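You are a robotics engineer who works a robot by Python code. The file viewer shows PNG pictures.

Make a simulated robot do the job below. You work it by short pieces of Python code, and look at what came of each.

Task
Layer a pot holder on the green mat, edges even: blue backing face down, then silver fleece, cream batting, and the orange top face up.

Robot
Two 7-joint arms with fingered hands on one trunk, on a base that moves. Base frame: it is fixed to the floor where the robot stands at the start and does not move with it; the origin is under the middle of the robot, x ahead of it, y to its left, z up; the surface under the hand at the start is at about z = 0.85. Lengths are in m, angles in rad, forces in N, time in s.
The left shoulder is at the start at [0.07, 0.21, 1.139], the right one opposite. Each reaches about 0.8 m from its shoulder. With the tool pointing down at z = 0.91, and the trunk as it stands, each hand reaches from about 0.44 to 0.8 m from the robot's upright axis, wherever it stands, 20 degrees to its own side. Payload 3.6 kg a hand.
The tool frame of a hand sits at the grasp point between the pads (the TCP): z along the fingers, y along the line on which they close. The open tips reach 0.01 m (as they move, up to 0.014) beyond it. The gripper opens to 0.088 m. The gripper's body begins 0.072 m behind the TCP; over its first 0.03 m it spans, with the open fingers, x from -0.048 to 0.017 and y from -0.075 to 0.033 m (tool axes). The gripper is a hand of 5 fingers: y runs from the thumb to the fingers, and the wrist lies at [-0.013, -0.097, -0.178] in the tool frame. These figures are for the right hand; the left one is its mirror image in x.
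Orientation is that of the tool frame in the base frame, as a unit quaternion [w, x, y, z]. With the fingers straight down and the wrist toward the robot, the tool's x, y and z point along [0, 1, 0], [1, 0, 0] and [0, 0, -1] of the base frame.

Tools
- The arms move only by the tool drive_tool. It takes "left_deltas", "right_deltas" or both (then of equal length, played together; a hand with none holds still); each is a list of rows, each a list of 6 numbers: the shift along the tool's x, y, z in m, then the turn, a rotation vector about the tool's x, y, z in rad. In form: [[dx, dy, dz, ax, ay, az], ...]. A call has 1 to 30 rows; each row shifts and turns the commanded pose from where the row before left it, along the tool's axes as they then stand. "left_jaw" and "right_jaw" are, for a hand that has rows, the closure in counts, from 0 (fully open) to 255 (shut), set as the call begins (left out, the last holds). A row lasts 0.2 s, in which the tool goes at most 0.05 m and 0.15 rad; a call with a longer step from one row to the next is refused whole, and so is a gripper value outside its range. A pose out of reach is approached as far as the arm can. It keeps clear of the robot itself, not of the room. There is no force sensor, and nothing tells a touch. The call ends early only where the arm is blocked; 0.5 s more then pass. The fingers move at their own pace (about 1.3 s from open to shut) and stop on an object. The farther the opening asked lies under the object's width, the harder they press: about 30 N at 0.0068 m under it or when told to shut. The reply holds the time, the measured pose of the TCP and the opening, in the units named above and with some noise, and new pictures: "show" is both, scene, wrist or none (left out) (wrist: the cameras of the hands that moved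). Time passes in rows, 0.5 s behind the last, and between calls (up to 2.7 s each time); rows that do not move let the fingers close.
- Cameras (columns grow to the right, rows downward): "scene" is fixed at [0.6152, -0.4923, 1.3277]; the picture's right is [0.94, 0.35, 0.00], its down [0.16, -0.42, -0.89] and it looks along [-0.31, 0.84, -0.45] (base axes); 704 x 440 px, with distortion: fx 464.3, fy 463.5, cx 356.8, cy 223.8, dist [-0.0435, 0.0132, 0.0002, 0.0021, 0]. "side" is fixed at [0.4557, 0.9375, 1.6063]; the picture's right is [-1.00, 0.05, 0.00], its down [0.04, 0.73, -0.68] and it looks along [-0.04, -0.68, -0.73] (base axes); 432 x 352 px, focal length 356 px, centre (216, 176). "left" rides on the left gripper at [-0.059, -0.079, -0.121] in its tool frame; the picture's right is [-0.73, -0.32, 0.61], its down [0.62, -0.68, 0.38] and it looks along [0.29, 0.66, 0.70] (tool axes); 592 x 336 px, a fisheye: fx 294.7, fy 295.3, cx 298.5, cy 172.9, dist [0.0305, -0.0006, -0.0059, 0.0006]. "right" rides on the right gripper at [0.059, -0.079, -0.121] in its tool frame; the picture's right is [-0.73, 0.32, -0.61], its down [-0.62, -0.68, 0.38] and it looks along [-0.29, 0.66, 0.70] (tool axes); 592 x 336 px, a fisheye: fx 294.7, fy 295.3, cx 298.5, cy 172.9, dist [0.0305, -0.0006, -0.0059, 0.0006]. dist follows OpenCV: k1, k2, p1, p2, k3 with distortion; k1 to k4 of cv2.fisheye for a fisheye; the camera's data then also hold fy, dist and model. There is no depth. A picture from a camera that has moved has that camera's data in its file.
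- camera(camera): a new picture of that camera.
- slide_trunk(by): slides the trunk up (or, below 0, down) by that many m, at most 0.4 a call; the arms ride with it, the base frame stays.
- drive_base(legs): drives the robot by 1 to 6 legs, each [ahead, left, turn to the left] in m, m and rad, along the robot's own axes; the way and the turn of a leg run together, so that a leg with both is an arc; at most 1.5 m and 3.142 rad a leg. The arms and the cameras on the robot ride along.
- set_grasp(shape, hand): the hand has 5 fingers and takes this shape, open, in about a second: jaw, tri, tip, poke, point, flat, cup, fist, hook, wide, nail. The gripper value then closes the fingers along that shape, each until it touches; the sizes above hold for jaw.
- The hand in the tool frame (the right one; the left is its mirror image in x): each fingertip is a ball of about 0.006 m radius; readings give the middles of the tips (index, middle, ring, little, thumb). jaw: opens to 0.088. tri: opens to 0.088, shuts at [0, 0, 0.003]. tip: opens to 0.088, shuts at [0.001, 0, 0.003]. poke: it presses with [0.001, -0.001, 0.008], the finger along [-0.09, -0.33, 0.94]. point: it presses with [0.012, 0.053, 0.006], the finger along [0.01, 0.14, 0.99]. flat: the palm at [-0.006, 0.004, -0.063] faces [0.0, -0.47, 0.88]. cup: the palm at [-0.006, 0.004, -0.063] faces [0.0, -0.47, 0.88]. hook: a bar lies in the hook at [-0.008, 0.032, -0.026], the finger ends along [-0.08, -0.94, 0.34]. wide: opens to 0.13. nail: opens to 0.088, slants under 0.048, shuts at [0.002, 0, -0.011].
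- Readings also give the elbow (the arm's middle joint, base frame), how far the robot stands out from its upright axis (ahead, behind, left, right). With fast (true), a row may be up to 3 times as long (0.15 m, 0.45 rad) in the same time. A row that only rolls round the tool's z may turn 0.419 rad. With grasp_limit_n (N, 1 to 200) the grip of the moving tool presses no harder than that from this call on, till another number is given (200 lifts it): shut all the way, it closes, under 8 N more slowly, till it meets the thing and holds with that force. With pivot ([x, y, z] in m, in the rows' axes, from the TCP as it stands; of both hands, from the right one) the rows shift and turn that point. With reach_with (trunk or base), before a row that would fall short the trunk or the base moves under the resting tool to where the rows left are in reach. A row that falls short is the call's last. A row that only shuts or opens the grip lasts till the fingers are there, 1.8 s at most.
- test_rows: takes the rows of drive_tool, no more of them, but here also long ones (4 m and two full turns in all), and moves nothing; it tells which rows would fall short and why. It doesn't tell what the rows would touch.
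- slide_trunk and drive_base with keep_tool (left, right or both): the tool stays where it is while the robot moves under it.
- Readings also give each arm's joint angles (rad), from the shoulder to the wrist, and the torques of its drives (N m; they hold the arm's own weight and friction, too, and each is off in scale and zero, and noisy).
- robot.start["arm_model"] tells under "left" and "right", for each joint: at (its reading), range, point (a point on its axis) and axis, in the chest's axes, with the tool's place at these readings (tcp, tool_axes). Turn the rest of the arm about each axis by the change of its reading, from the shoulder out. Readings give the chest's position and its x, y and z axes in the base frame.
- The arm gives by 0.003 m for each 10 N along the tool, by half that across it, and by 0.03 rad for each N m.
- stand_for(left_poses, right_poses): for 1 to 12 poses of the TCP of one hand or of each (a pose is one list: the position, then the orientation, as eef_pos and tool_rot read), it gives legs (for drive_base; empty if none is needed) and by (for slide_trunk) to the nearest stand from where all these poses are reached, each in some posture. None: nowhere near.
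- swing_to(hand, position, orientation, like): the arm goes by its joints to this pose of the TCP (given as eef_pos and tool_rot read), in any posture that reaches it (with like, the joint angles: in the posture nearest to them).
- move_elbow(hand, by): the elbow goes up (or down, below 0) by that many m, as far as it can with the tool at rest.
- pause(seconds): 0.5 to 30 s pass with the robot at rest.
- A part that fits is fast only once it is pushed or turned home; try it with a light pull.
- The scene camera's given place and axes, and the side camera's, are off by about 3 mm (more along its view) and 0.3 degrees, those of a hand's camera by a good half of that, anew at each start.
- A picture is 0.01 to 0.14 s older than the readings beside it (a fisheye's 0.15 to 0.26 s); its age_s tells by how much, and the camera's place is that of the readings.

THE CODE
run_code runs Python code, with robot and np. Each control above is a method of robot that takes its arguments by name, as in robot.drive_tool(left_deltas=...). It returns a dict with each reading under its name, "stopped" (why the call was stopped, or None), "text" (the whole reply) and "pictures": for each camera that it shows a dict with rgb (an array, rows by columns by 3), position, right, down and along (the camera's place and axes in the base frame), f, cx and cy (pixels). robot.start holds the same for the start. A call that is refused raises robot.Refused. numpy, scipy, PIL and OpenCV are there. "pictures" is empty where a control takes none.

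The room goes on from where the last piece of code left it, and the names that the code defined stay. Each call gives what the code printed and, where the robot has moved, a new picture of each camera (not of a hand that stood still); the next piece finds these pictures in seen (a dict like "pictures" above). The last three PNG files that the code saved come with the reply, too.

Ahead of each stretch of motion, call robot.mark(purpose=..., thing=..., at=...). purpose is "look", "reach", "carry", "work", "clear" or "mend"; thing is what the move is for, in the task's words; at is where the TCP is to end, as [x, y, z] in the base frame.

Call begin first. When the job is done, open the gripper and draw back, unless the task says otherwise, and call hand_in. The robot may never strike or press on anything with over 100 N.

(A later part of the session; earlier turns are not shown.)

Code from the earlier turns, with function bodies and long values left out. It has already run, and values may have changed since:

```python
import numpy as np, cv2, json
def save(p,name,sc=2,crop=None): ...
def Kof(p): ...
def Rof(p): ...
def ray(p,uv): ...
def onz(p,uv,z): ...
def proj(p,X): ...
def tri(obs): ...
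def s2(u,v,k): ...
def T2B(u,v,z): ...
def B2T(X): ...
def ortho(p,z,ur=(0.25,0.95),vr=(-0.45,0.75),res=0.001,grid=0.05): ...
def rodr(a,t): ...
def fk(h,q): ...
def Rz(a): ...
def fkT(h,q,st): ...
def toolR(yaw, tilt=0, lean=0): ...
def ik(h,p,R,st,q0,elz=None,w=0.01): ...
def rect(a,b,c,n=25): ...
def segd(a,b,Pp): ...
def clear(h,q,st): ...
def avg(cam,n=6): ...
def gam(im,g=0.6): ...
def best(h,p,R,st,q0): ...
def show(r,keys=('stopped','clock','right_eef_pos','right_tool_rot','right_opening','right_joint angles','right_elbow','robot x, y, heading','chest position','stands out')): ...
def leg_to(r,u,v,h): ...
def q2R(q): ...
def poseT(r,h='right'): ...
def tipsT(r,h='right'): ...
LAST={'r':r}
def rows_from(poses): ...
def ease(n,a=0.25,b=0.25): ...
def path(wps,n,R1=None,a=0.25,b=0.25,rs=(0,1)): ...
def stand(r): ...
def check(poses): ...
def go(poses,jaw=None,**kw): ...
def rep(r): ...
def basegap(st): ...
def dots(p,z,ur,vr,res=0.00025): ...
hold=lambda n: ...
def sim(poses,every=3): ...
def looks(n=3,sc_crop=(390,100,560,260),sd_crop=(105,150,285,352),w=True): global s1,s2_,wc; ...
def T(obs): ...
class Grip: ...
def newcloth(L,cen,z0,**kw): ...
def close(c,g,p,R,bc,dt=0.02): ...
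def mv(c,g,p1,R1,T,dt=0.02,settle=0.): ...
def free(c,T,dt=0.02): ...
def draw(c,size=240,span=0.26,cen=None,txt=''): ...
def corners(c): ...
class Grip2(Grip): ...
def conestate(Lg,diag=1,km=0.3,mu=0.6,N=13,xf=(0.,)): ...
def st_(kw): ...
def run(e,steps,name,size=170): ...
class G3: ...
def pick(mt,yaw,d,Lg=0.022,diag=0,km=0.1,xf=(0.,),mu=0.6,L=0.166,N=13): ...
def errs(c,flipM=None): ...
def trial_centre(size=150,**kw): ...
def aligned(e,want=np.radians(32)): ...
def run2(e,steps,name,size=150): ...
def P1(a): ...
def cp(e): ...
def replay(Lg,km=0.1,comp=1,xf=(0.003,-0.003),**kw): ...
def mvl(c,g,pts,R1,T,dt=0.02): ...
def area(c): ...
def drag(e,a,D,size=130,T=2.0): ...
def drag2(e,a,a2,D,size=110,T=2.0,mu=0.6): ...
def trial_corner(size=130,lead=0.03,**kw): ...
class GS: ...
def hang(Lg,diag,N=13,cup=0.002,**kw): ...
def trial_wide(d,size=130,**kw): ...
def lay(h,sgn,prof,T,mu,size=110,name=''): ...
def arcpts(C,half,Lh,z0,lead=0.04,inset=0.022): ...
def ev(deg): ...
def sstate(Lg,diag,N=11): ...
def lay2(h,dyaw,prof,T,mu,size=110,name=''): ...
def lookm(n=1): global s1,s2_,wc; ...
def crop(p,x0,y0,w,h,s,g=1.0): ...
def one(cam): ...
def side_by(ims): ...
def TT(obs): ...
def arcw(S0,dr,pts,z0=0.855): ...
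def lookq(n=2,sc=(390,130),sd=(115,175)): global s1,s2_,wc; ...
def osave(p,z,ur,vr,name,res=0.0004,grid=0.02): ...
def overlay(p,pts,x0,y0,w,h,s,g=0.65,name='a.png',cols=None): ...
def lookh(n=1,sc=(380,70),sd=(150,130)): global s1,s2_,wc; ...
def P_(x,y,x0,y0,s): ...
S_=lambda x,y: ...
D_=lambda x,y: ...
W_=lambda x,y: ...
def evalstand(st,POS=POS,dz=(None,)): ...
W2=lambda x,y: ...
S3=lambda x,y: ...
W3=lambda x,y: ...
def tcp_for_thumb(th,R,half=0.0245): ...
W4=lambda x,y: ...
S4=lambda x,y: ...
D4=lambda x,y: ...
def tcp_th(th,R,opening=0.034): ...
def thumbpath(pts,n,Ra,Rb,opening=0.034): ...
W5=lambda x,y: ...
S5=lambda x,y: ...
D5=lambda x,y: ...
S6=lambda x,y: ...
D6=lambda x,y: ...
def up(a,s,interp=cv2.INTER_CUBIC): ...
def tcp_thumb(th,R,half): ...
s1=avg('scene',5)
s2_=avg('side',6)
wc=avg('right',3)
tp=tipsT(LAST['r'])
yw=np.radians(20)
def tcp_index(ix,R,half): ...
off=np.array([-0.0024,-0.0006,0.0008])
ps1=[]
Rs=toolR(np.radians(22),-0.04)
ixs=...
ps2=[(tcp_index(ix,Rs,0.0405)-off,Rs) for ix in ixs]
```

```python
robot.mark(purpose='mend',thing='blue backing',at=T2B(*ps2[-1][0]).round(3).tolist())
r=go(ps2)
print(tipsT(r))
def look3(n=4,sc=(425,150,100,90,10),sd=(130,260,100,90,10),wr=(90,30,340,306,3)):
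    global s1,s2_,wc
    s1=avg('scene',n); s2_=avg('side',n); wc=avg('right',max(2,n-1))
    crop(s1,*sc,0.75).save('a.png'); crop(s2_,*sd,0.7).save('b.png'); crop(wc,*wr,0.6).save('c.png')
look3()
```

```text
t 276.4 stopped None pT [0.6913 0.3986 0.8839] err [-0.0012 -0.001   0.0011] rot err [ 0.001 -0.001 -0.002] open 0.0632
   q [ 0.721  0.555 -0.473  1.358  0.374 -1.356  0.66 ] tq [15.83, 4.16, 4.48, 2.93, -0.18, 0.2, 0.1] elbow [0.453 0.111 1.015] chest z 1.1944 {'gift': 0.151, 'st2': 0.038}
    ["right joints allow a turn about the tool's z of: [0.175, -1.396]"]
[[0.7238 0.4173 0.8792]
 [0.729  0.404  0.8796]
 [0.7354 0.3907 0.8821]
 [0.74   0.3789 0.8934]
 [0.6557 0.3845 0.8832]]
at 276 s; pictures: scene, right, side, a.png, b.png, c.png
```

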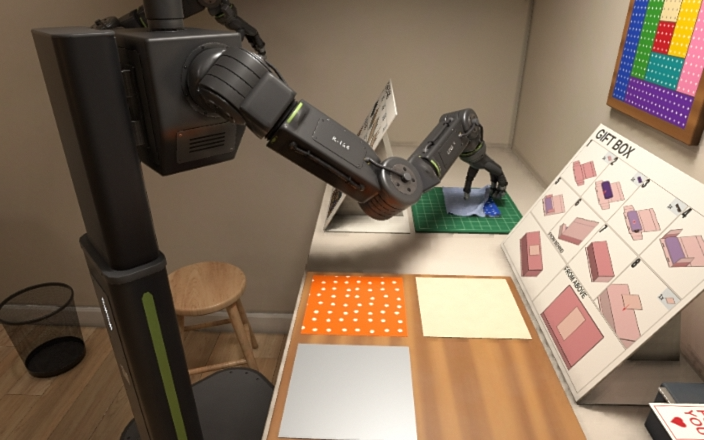

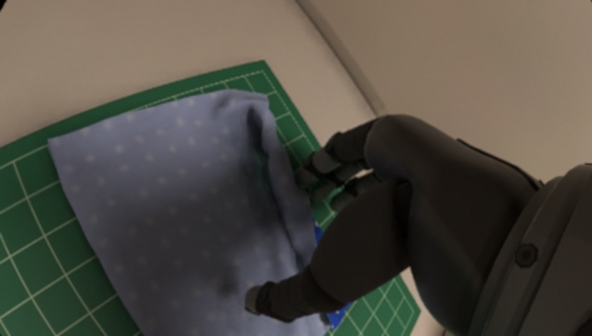

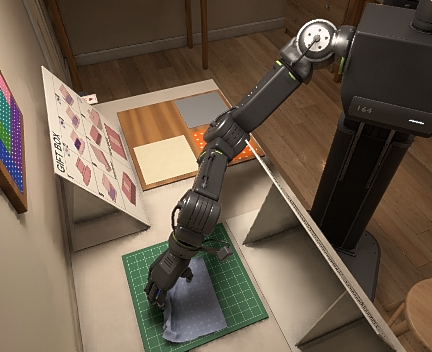

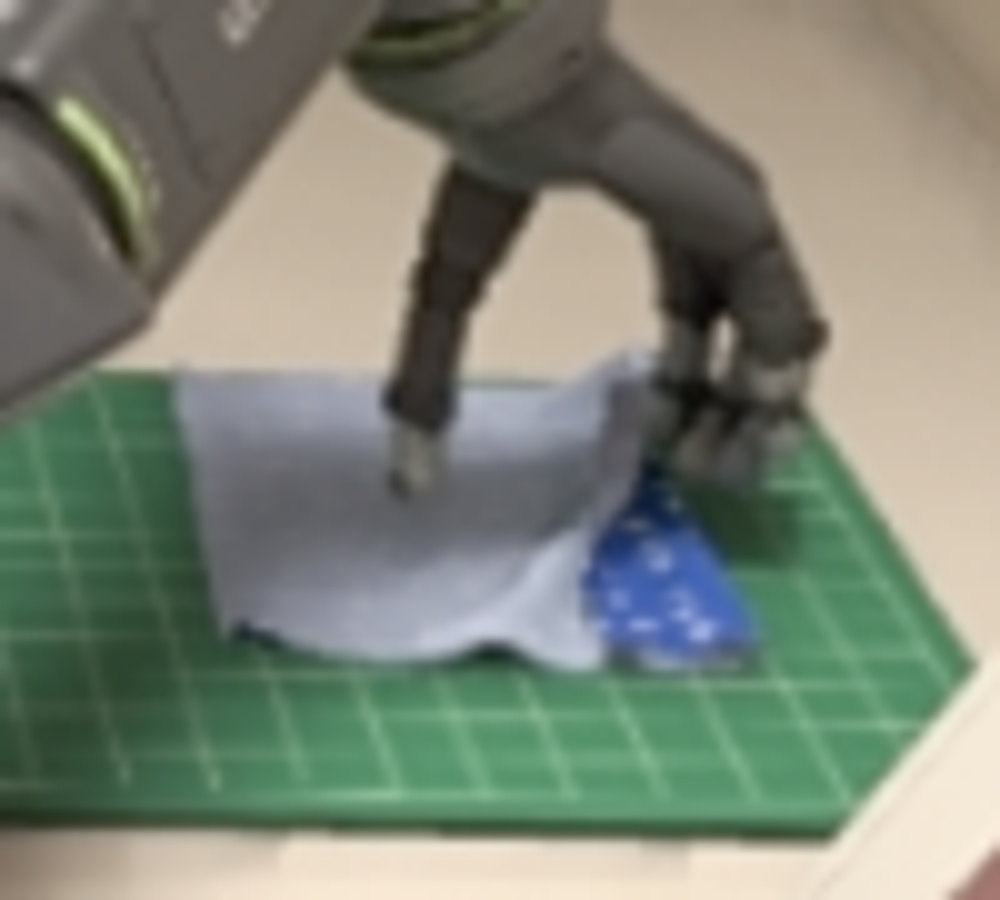

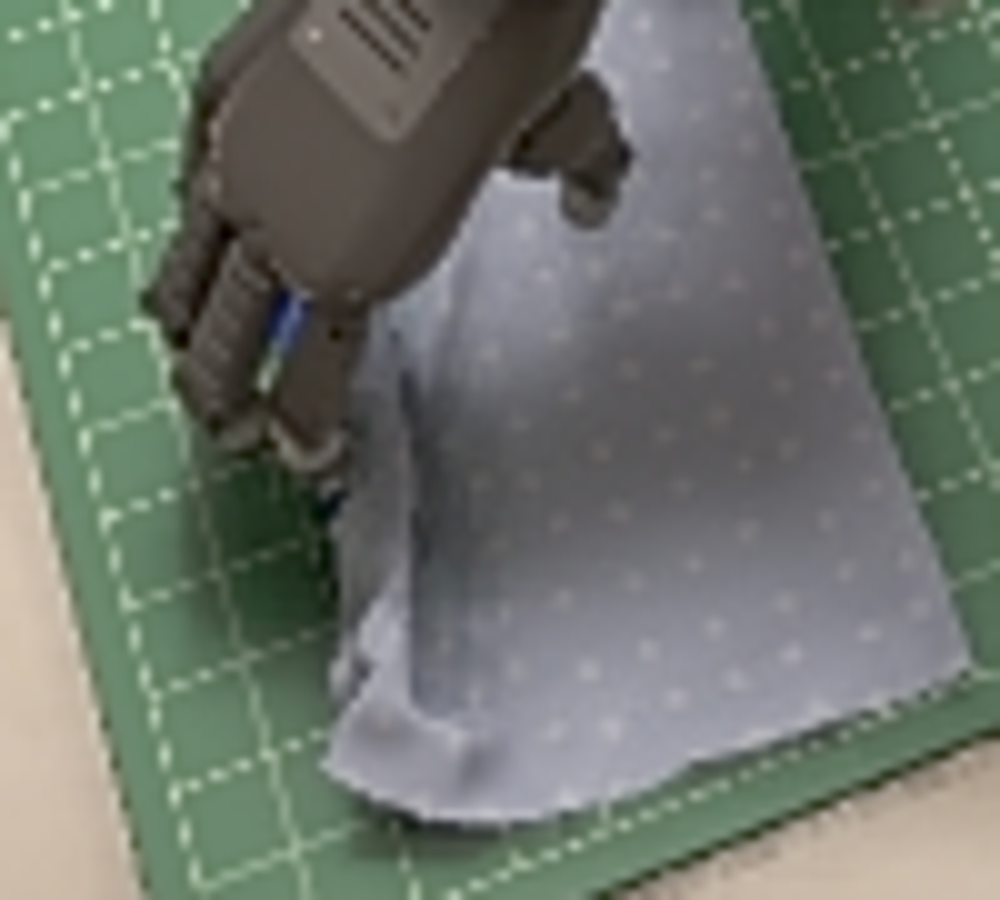

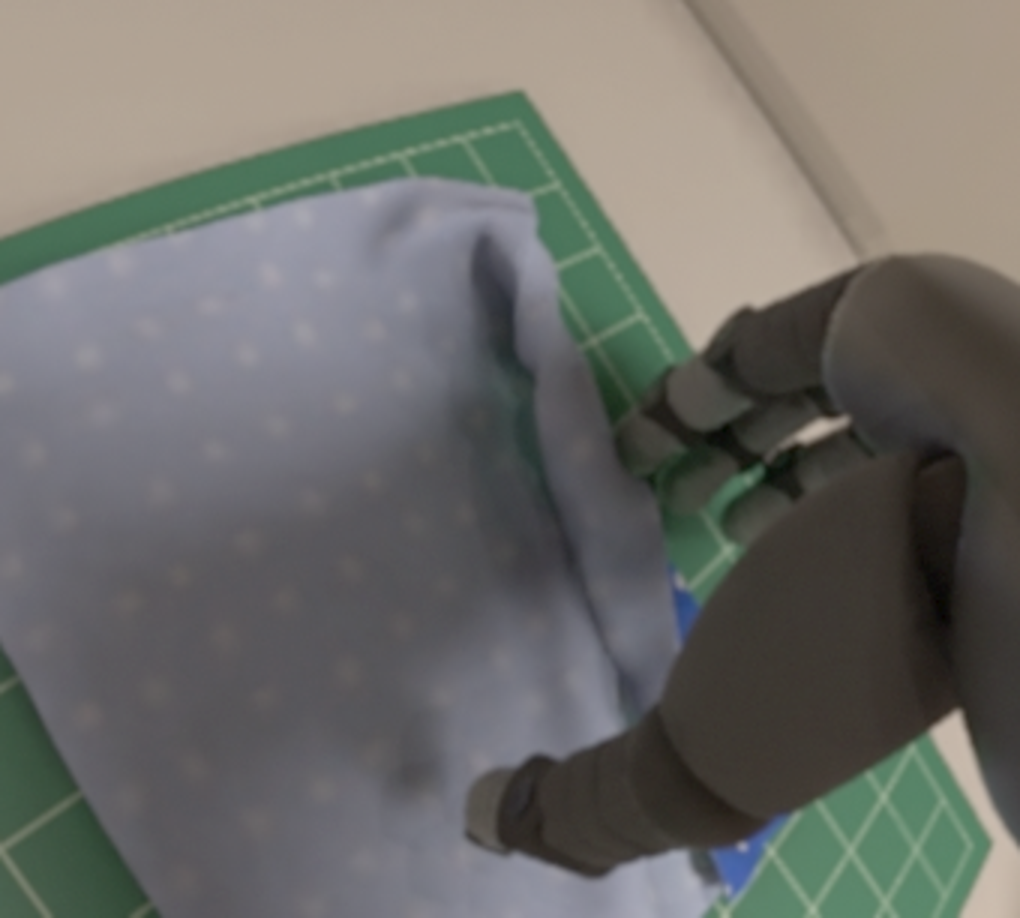

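```python
yw=np.radians(22)
off=np.array([-0.002,-0.001,0.001])
ps=[]
for half,tl,ix in [(0.033,0.04,(0.7235,0.4173,0.879)),(0.026,0.13,(0.723,0.4173,0.879)),(0.0195,0.22,(0.722,0.4173,0.8788)),(0.0138,0.28,(0.721,0.417,0.8785))]:
    R=toolR(yw,tl); ps.append((tcp_index(ix,R,half)-off,R))
robot.mark(purpose='mend',thing='blue backing',at=T2B(*ps[-1][0]).round(3).tolist())
check(ps); sim(ps,2)
r=go(ps,jaw=212)
print(tipsT(r))
look3()
```

```text
max step 0.0068 0.09
every row is in reach
right fingertips at the last pose, as now bent (base frame): [[0.566, 0.641, 0.885], [0.576, 0.63, 0.885], [0.585, 0.62, 0.888], [0.591, 0.608, 0.899], [0.515, 0.59, 0.865]]
[0.7  0.4  0.88] e0.000 m0.28 g0.15 s0.05
[0.71 0.41 0.88] e0.000 m0.39 g0.15 s0.05
t 277.8 stopped None pT [0.7091 0.407  0.8781] err [-0.0028 -0.0008  0.0015] rot err [ 0.002  0.    -0.003] open 0.0147
   q [ 0.586  0.572 -0.483  1.452  0.087 -1.086  0.829] tq [14.29, 4.45, 4.7, 2.92, -0.43, 0.34, 0.11] elbow [0.436 0.091 0.988] chest z 1.1944 {'gift': 0.147, 'st2': 0.037}
    ["right joints allow a turn about the tool's z of: [1.571, -1.92]"]
[[0.7194 0.4164 0.8789]
 [0.7243 0.4041 0.8791]
 [0.728  0.3897 0.8813]
 [0.7331 0.3779 0.8915]
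 [0.6968 0.4017 0.8713]]
at 278 s; pictures: scene, right, side, a.png, b.png, c.png
```

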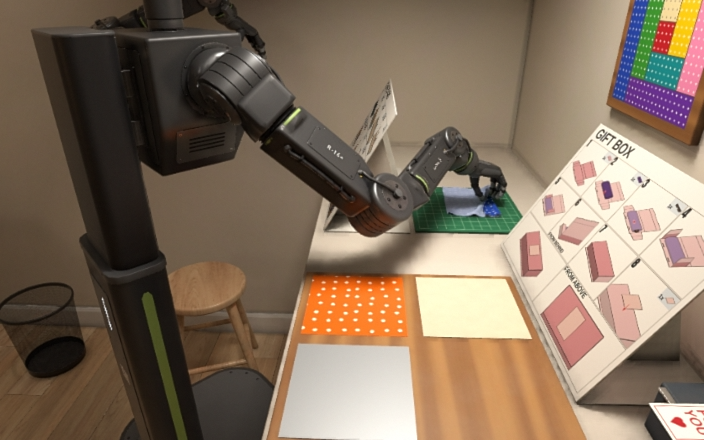

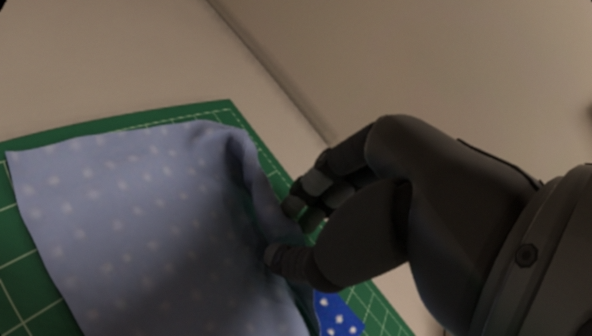

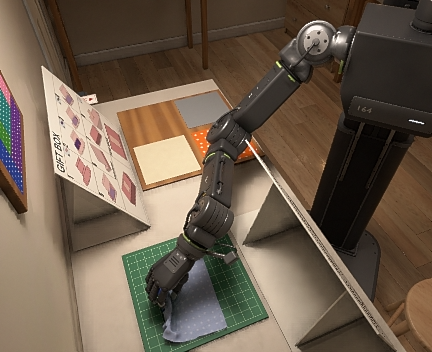

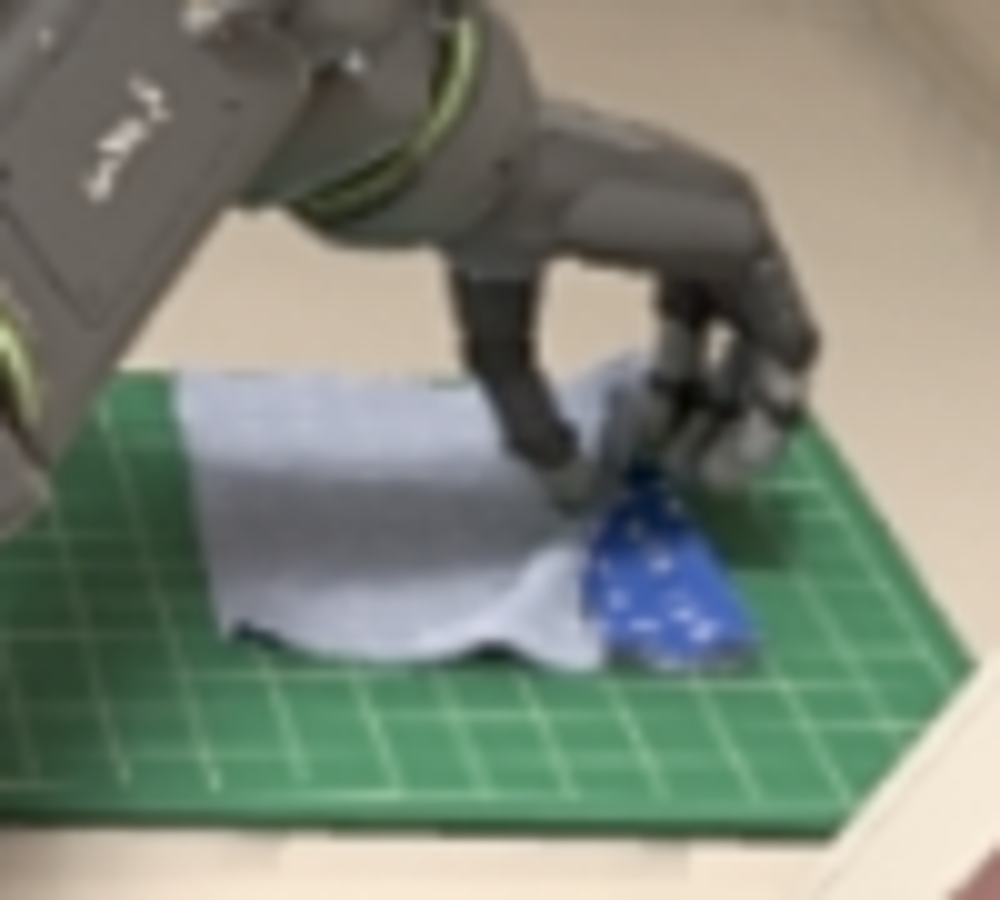

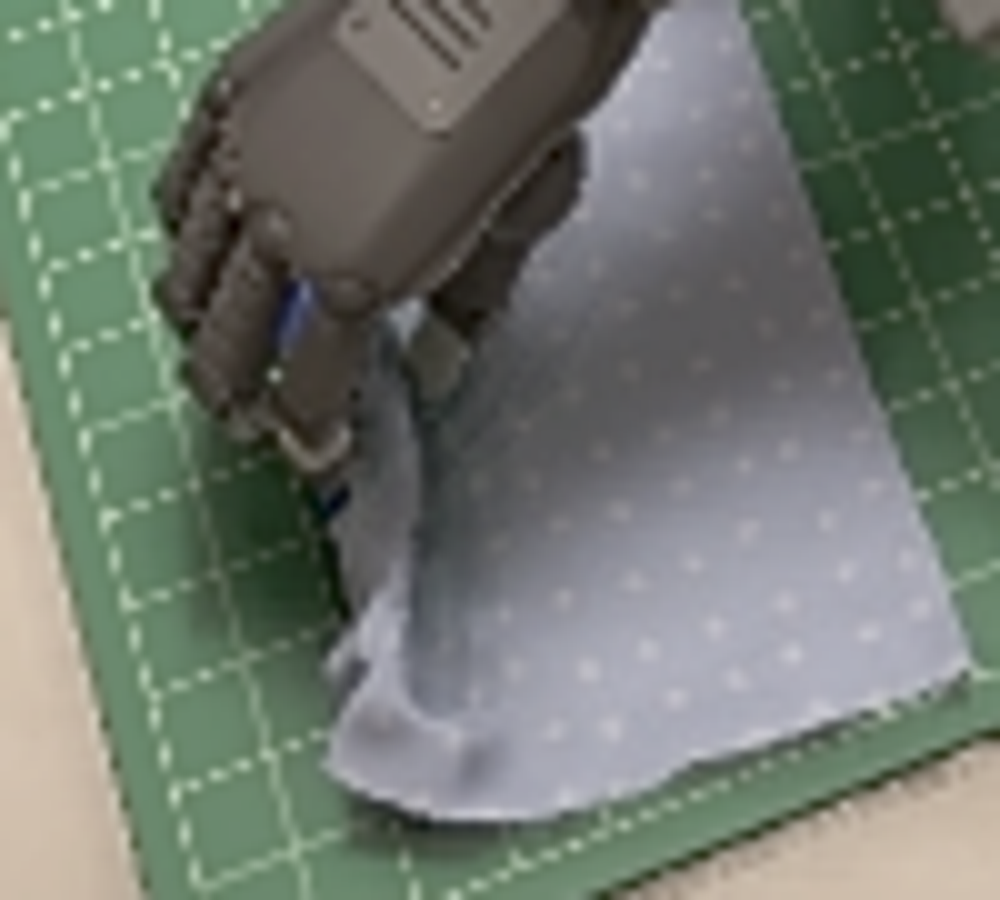

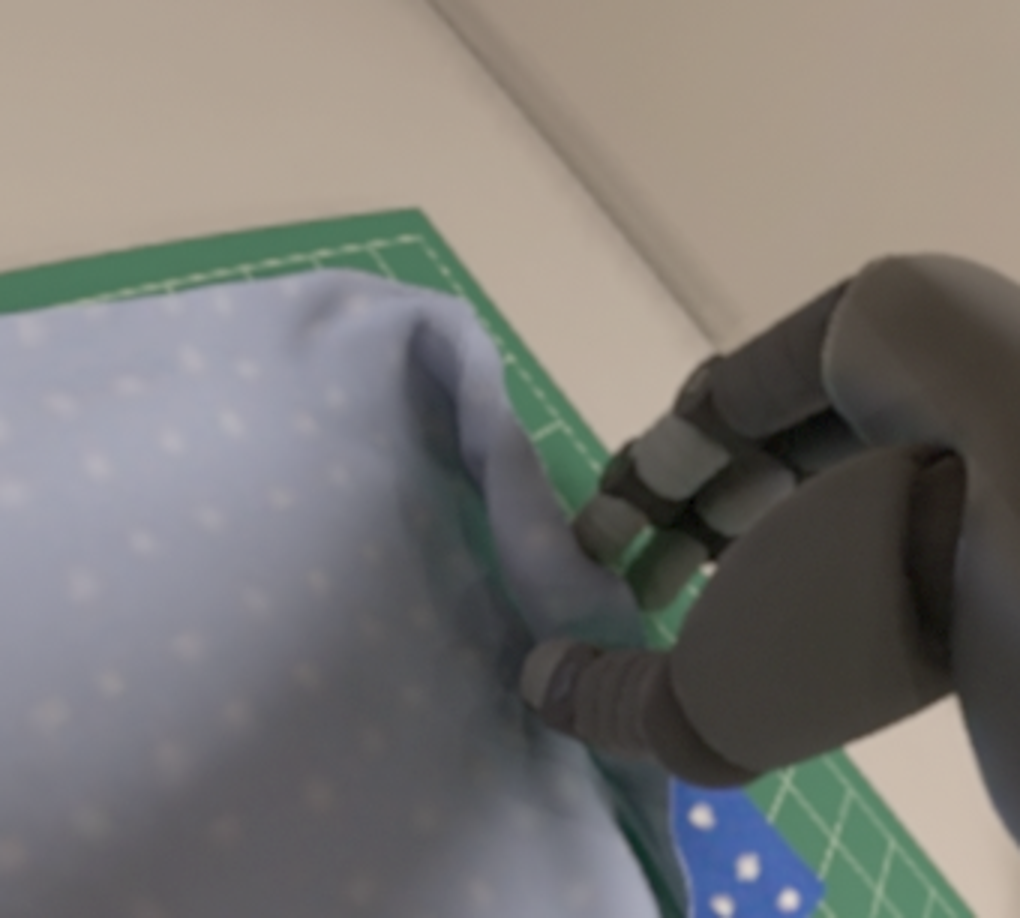

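```python
s2_=avg('side',10); wc=avg('right',6)
for q in [(335,540),(345,600),(352,490),(357,440),(415,560),(420,470),(400,380)]:
    print(q,[B2T(onz(s2_,[P_(*q,130,260,10)],z)[0]).round(4).tolist() for z in (0.868,0.878)])
for q in [(520,425),(548,485),(572,535),(612,577),(640,610),(490,520),(510,600)]:
    print(q,[B2T(onz(wc,[P_(*q,90,30,3)],z)[0]).round(4).tolist() for z in (0.866,0.872,0.878)])
crop(wc,230,150,110,110,9,0.5).save('c.png'); crop(s2_,150,285,45,45,20,0.6).save('b.png')
```

```text
(335, 540) [[0.7258, 0.4291, 0.868], [0.7259, 0.4333, 0.878]]
(345, 600) [[0.7273, 0.4418, 0.868], [0.7274, 0.4459, 0.878]]
(352, 490) [[0.7195, 0.4202, 0.868], [0.7197, 0.4246, 0.878]]
(357, 440) [[0.7155, 0.4102, 0.868], [0.7158, 0.4147, 0.878]]
(415, 560) [[0.7115, 0.4392, 0.868], [0.7118, 0.4433, 0.878]]
(420, 470) [[0.705, 0.4214, 0.868], [0.7054, 0.4258, 0.878]]
(400, 380) [[0.7032, 0.401, 0.868], [0.7036, 0.4056, 0.878]]
(520, 425) [[0.7409, 0.4417, 0.866], [0.7321, 0.4404, 0.872], [0.7233, 0.4391, 0.878]]
(548, 485) [[0.7356, 0.4279, 0.866], [0.7271, 0.4274, 0.872], [0.7187, 0.4269, 0.878]]
(572, 535) [[0.7315, 0.4168, 0.866], [0.7233, 0.417, 0.872], [0.715, 0.4171, 0.878]]
(612, 577) [[0.7334, 0.4051, 0.866], [0.7251, 0.4059, 0.872], [0.7167, 0.4067, 0.878]]
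(640, 610) [[0.7339, 0.3962, 0.866], [0.7255, 0.3975, 0.872], [0.7172, 0.3989, 0.878]]
(490, 520) [[0.714, 0.4285, 0.866], [0.7068, 0.428, 0.872], [0.6995, 0.4275, 0.878]]
(510, 600) [[0.7048, 0.4148, 0.866], [0.6981, 0.4151, 0.872], [0.6914, 0.4154, 0.878]]
at 278 s; pictures: c.png, b.png
```

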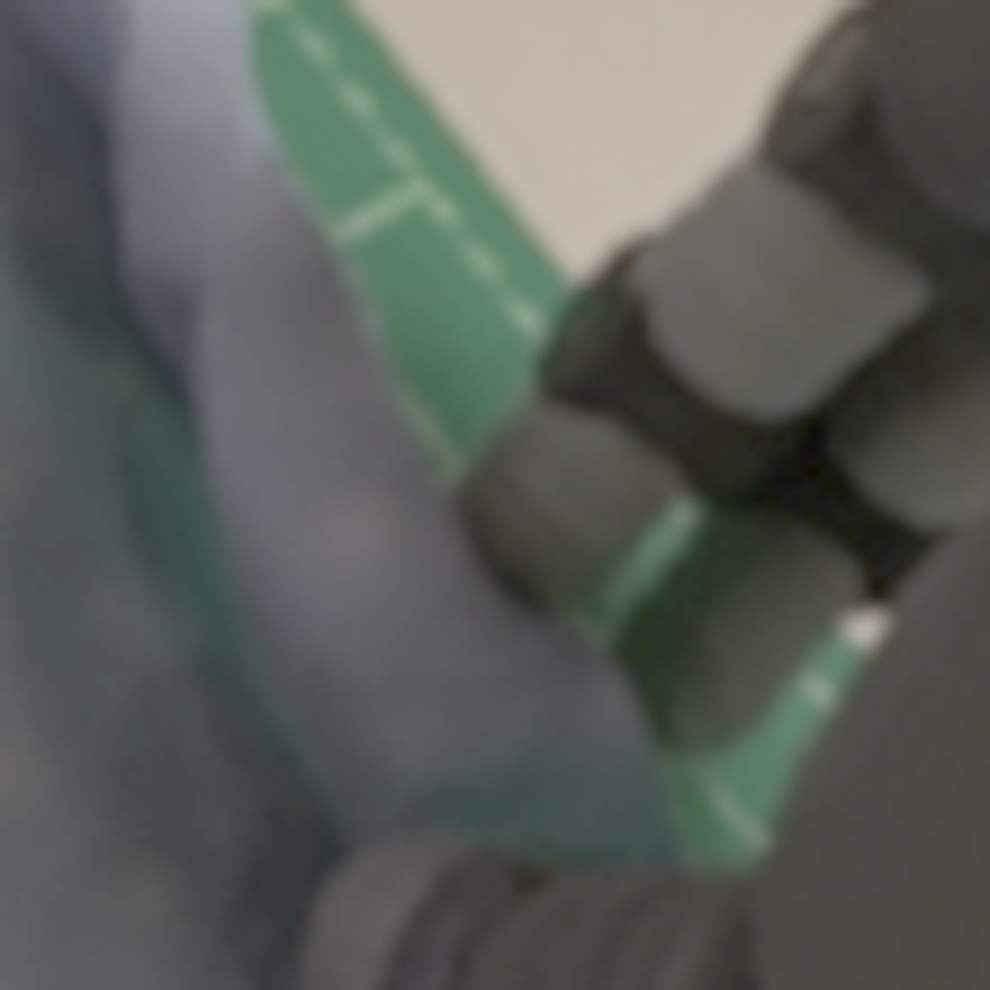

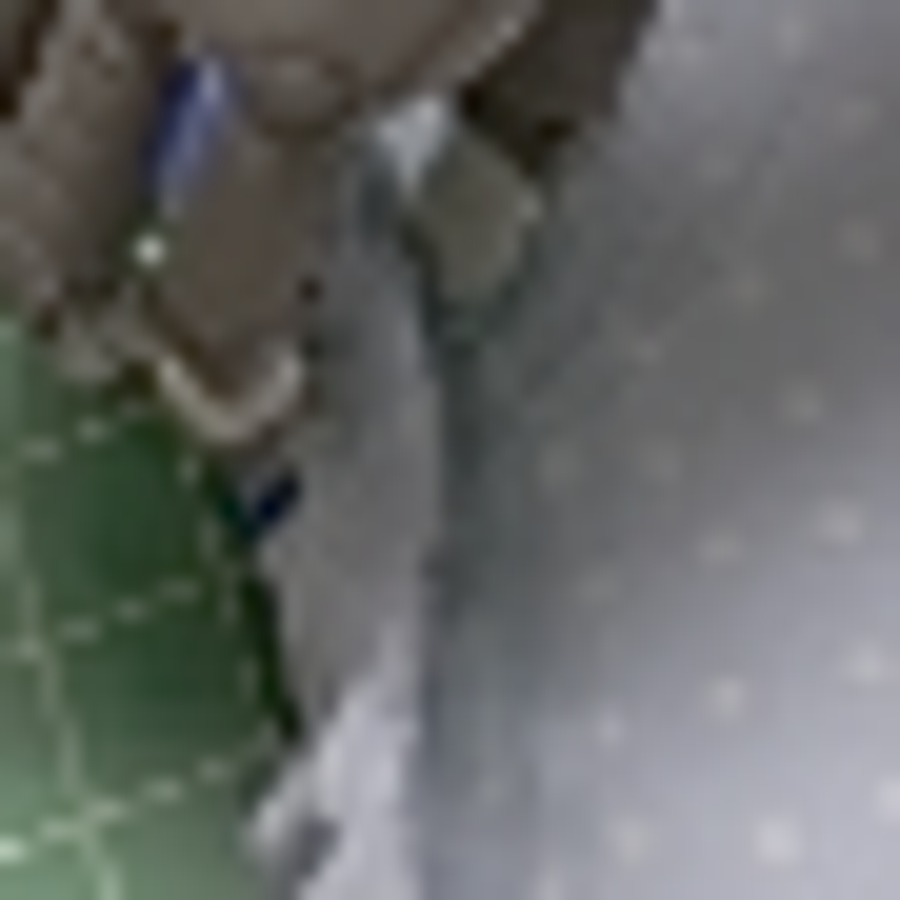

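```python
R=toolR(yw,0.25)
pe=tcp_index((0.7135,0.4155,0.8765),R,0.0072)-off
robot.mark(purpose='mend',thing='blue backing',at=T2B(*pe).round(3).tolist())
r=go(path([pe],2,R,a=0.1,b=0.1)+[(pe,R)]*4,jaw=255)
print(tipsT(r))
p1=pe+np.array([0.014,0,0.008])
r=go(path([pe+np.array([0.005,0,0.006]),p1],4,R))
look3()
```

```text
t 279.5 stopped None pT [0.7073 0.408  0.8781] err [-0.003  -0.0007  0.0015] rot err [ 0.002 -0.003 -0.002] open 0.0001
   q [ 0.602  0.567 -0.485  1.442  0.117 -1.108  0.81 ] tq [14.93, 4.5, 4.91, 2.54, -0.31, 0.32, 0.05] elbow [0.44  0.093 0.99 ] chest z 1.1944 {'gift': 0.15, 'st2': 0.038}
    ["right joints allow a turn about the tool's z of: [1.571, -1.92]"]
[[0.7091 0.4145 0.8751]
 [0.7125 0.4006 0.8746]
 [0.7159 0.3846 0.8761]
 [0.719  0.3733 0.8879]
 [0.7054 0.4061 0.874 ]]
t 281.1 stopped None pT [0.7205 0.4095 0.886 ] err [-0.0038  0.0008  0.0014] rot err [ 0.002 -0.003 -0.002] open 0.0001
   q [ 0.639  0.567 -0.48   1.396  0.143 -1.096  0.778] tq [15.99, 3.68, 4.64, 2.56, -0.34, 0.35, 0.07] elbow [0.445 0.098 0.996] chest z 1.1944 {'gift': 0.146, 'st2': 0.045}
    ["right joints allow a turn about the tool's z of: [1.571, -1.745]"]
at 281 s; pictures: scene, right, side, a.png, b.png, c.png
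```

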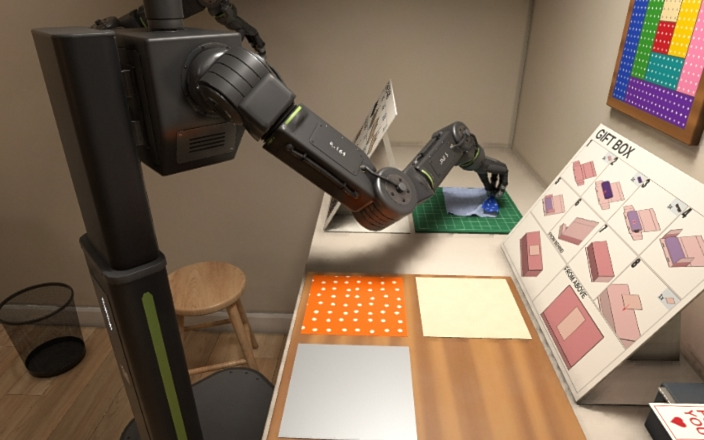

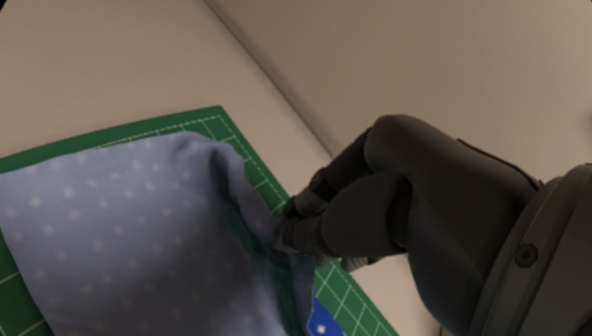

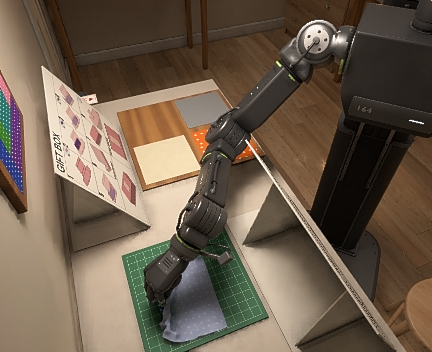

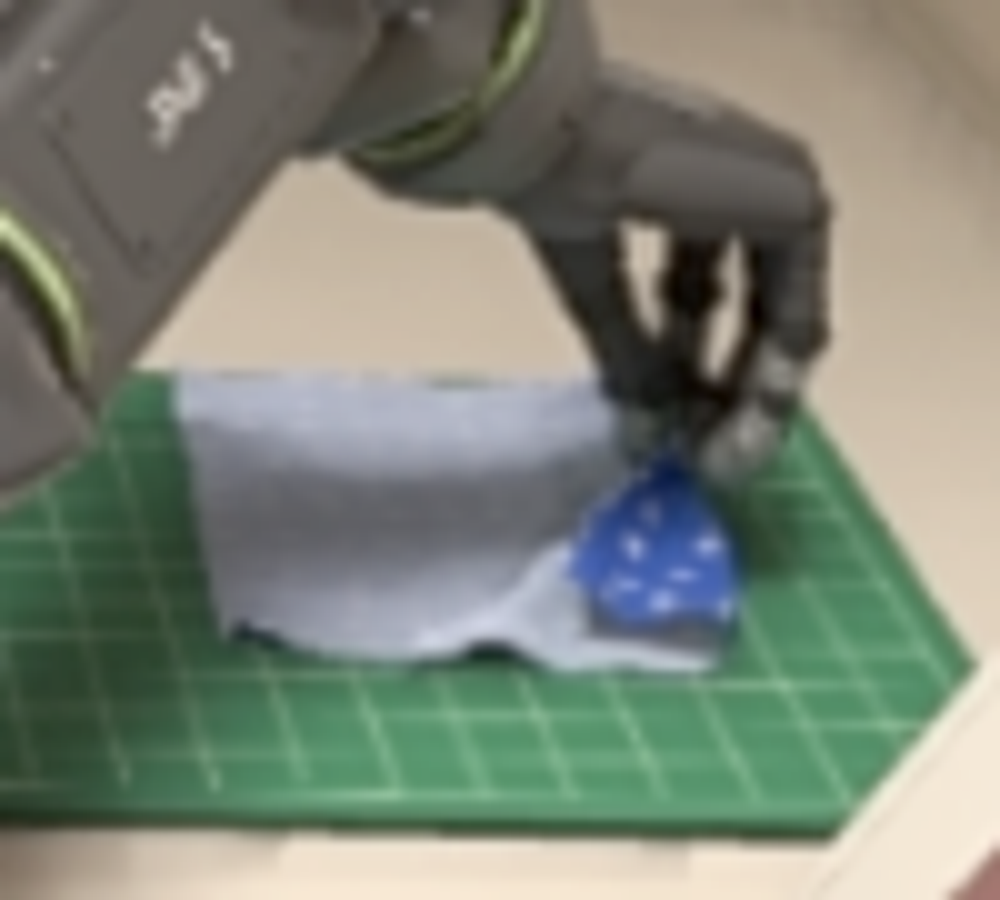

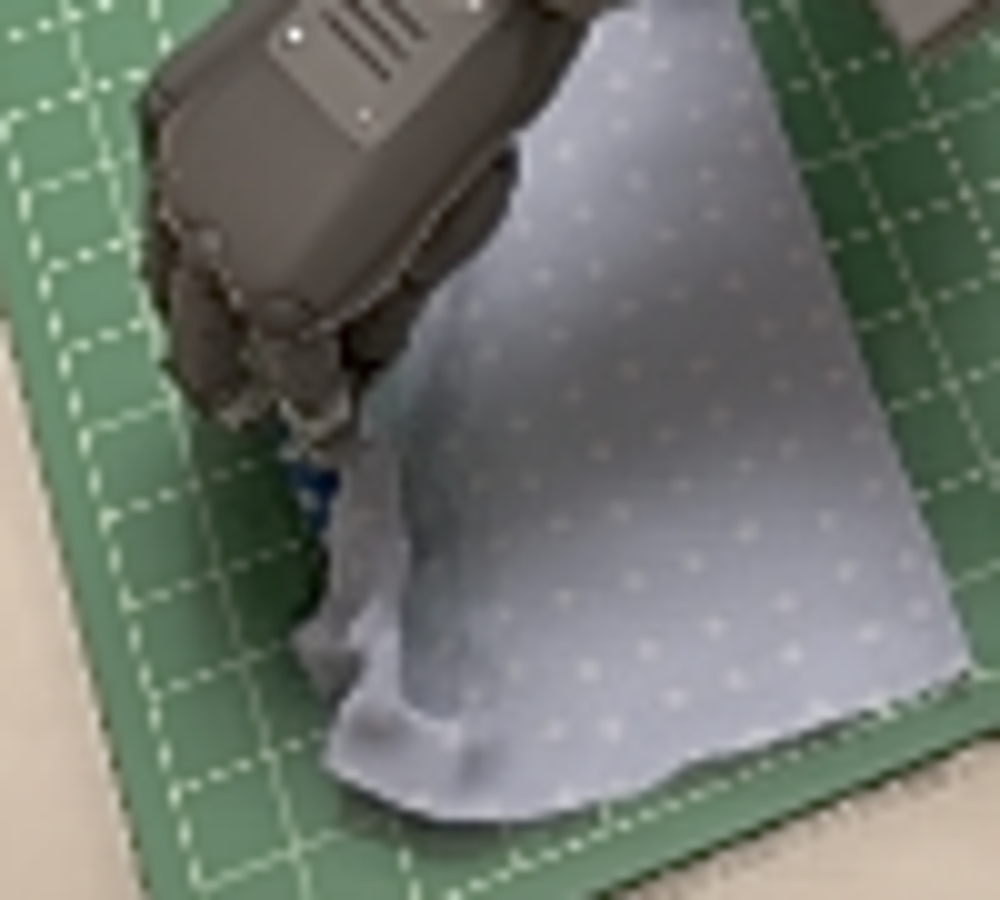

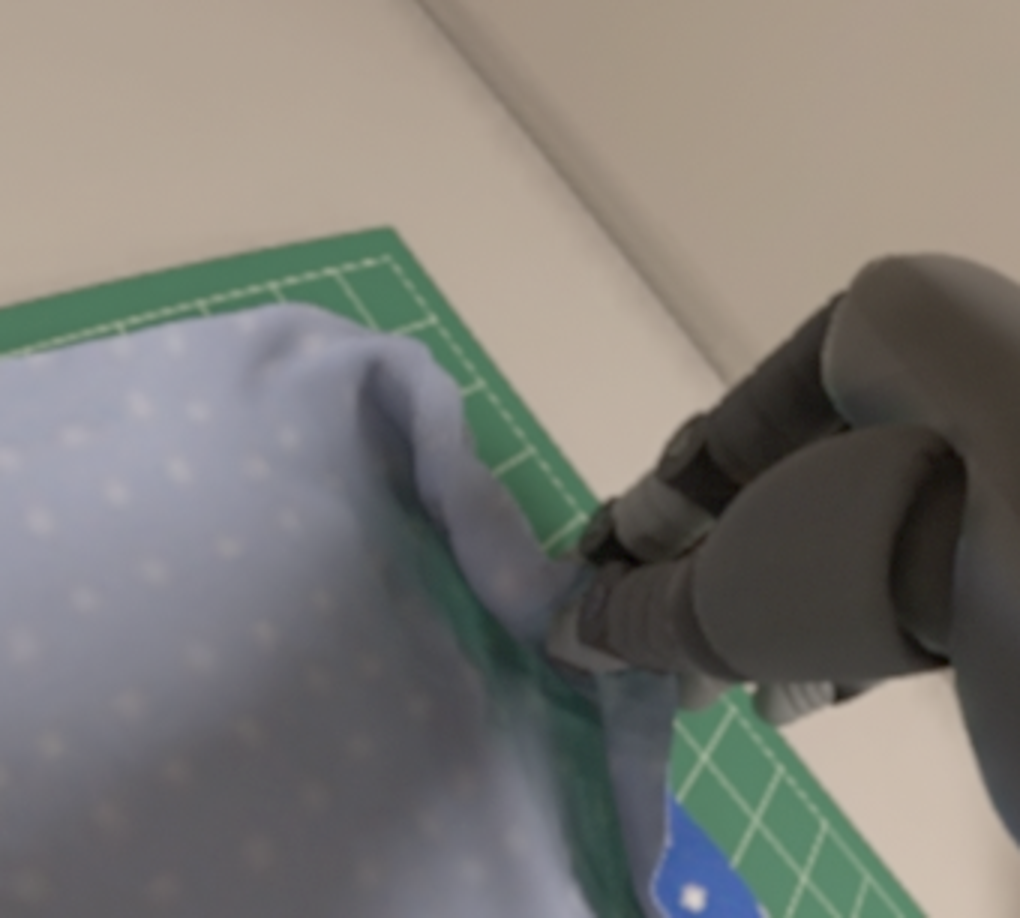

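```python
R=toolR(np.radians(22),0.55)
ps=path([[0.740,0.408,0.890],[0.760,0.407,0.888],[0.779,0.406,0.882]],10,R)
check(ps); sim(ps,3)
robot.mark(purpose='mend',thing='blue backing',at=T2B(*ps[-1][0]).round(3).tolist())
r=go(ps)
look3(sc=(430,150,100,90,10),sd=(115,260,110,92,9),wr=(30,30,400,306,3))
```

```text
max step 0.0076 0.04
every row is in reach
right fingertips at the last pose, as now bent (base frame): [[0.607, 0.639, 0.881], [0.615, 0.628, 0.88], [0.622, 0.615, 0.882], [0.626, 0.603, 0.891], [0.606, 0.632, 0.877]]
[0.74 0.41 0.89] e0.000 m0.41 g0.14 s0.05
[0.76 0.41 0.89] e0.000 m0.57 g0.13 s0.05
[0.78 0.41 0.88] e0.000 m0.71 g0.12 s0.06
[0.78 0.41 0.88] e0.000 m0.72 g0.12 s0.06
t 283.6 stopped None pT [0.7771 0.4063 0.8822] err [-0.0019  0.0003  0.0002] rot err [ 0.003 -0.002 -0.004] open 0.0001
   q [ 0.597  0.538 -0.44   1.234 -0.192 -0.714  0.953] tq [14.85, 4.13, 4.5, 2.79, -0.34, 0.32, 0.12] elbow [0.434 0.099 0.987] chest z 1.1944 {'gift': 0.122, 'st2': 0.057}
    ["right joints allow a turn about the tool's z of: [1.571, -0.698]"]
at 290 s; pictures: scene, right, side, a.png, b.png, c.png
```

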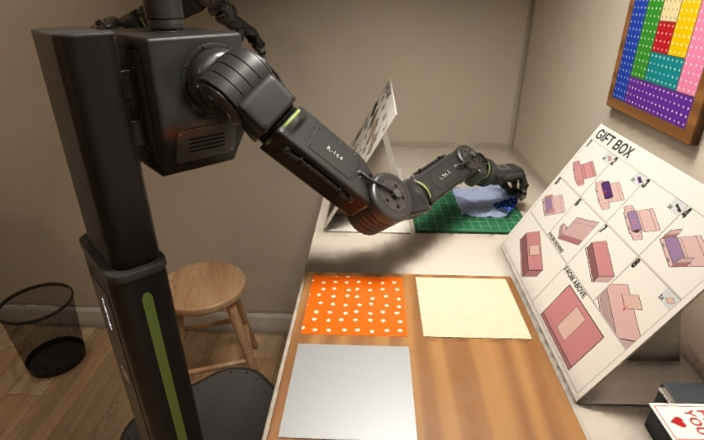

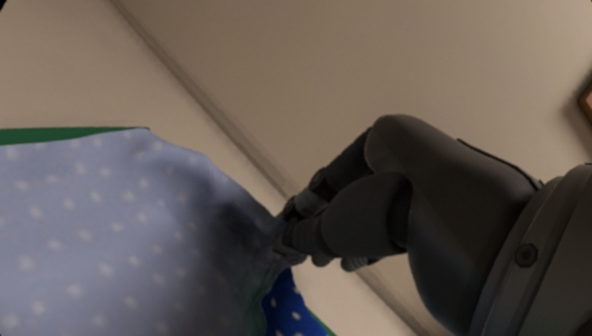

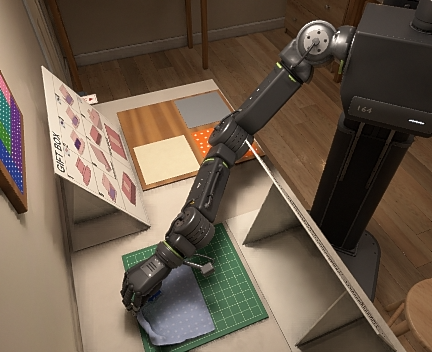

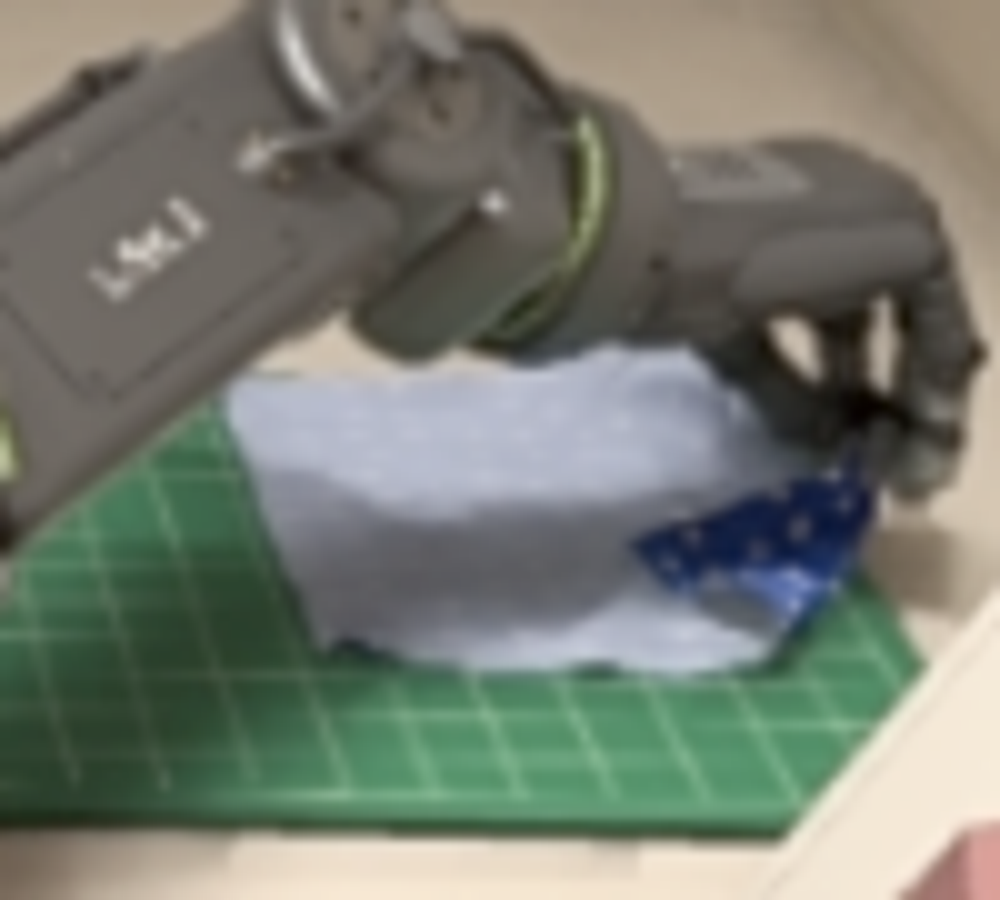

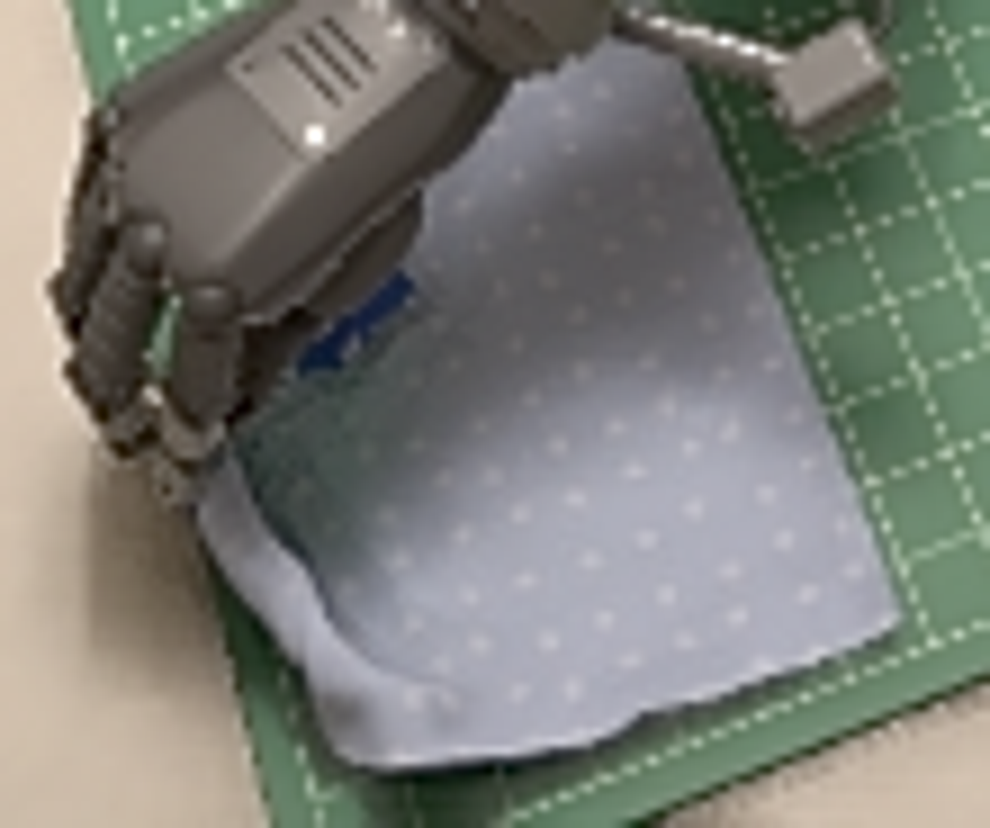

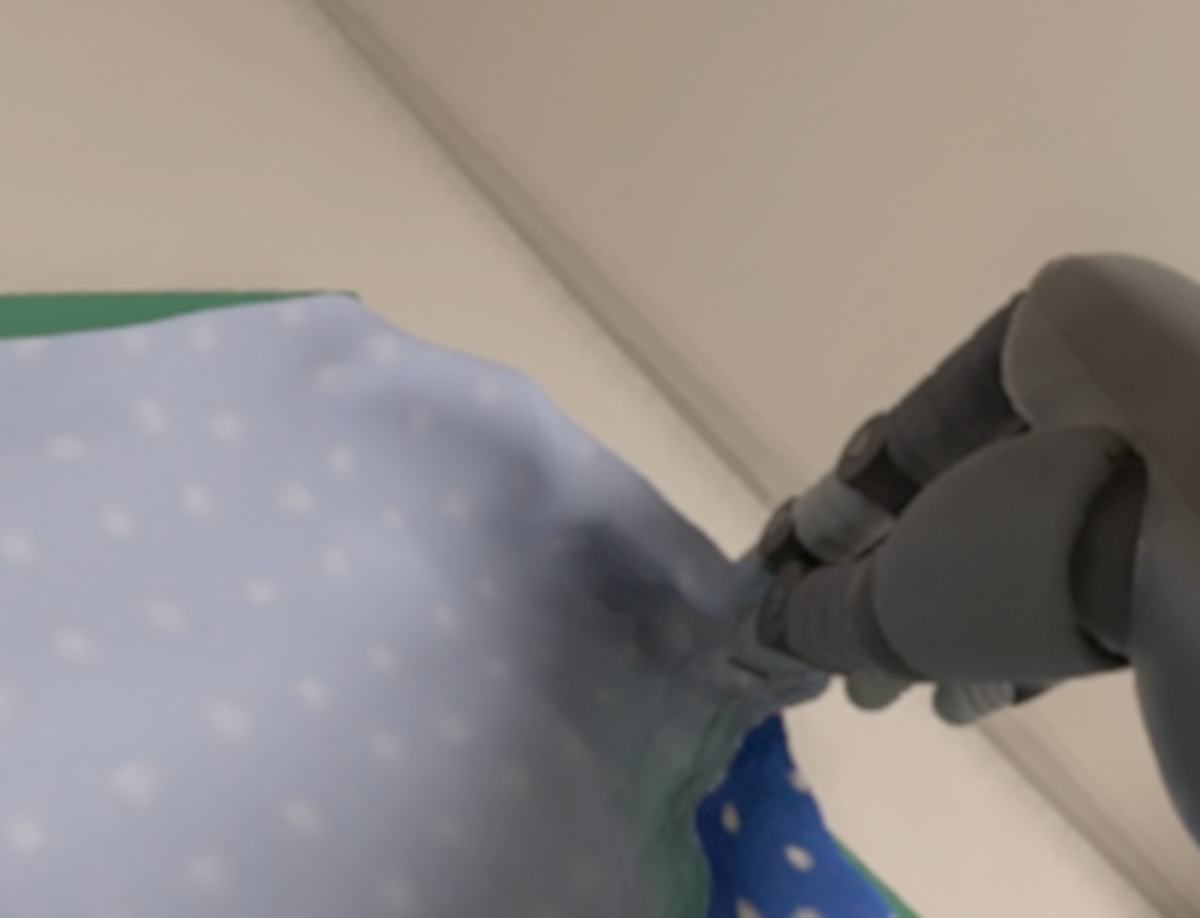

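```python
s2_=avg('side',10); s1=avg('scene',10)
osave(s2_,0.856,(0.59,0.82),(0.29,0.53),'b.png',res=0.00025)
crop(s1,480,175,55,50,18,0.7).save('a.png')
for a,b,c in [((905,615),(225,375),None),((410,285),(635,543),None),((335,750),(690,350),None)]:
    print(a,b,T([(s2_,P_(*a,115,260,9)),(s1,P_(*b,430,150,10))]))
for q in [(325,652),(765,668),(540,672)]: print(q,B2T(onz(s1,[P_(*q,430,150,10)],0.857)[0]).round(3))
print(tipsT(LAST['r']))
```

```text
(905, 615) (225, 375) (array([0.638, 0.494, 0.862]), [0.0031, 0.0031])
(410, 285) (635, 543) (array([0.721, 0.378, 0.866]), [0.0025, 0.0025])
(335, 750) (690, 350) (array([0.761, 0.48 , 0.876]), [0.0012, 0.0012])
(325, 652) [0.641 0.332 0.857]
(765, 668) [0.743 0.327 0.857]
(540, 672) [0.69  0.323 0.857]
[[0.7806 0.412  0.8802]
 [0.7832 0.3993 0.8795]
 [0.7863 0.3832 0.8801]
 [0.7862 0.3707 0.8909]
 [0.7764 0.4049 0.8775]]
at 299 s; pictures: b.png, a.png
```

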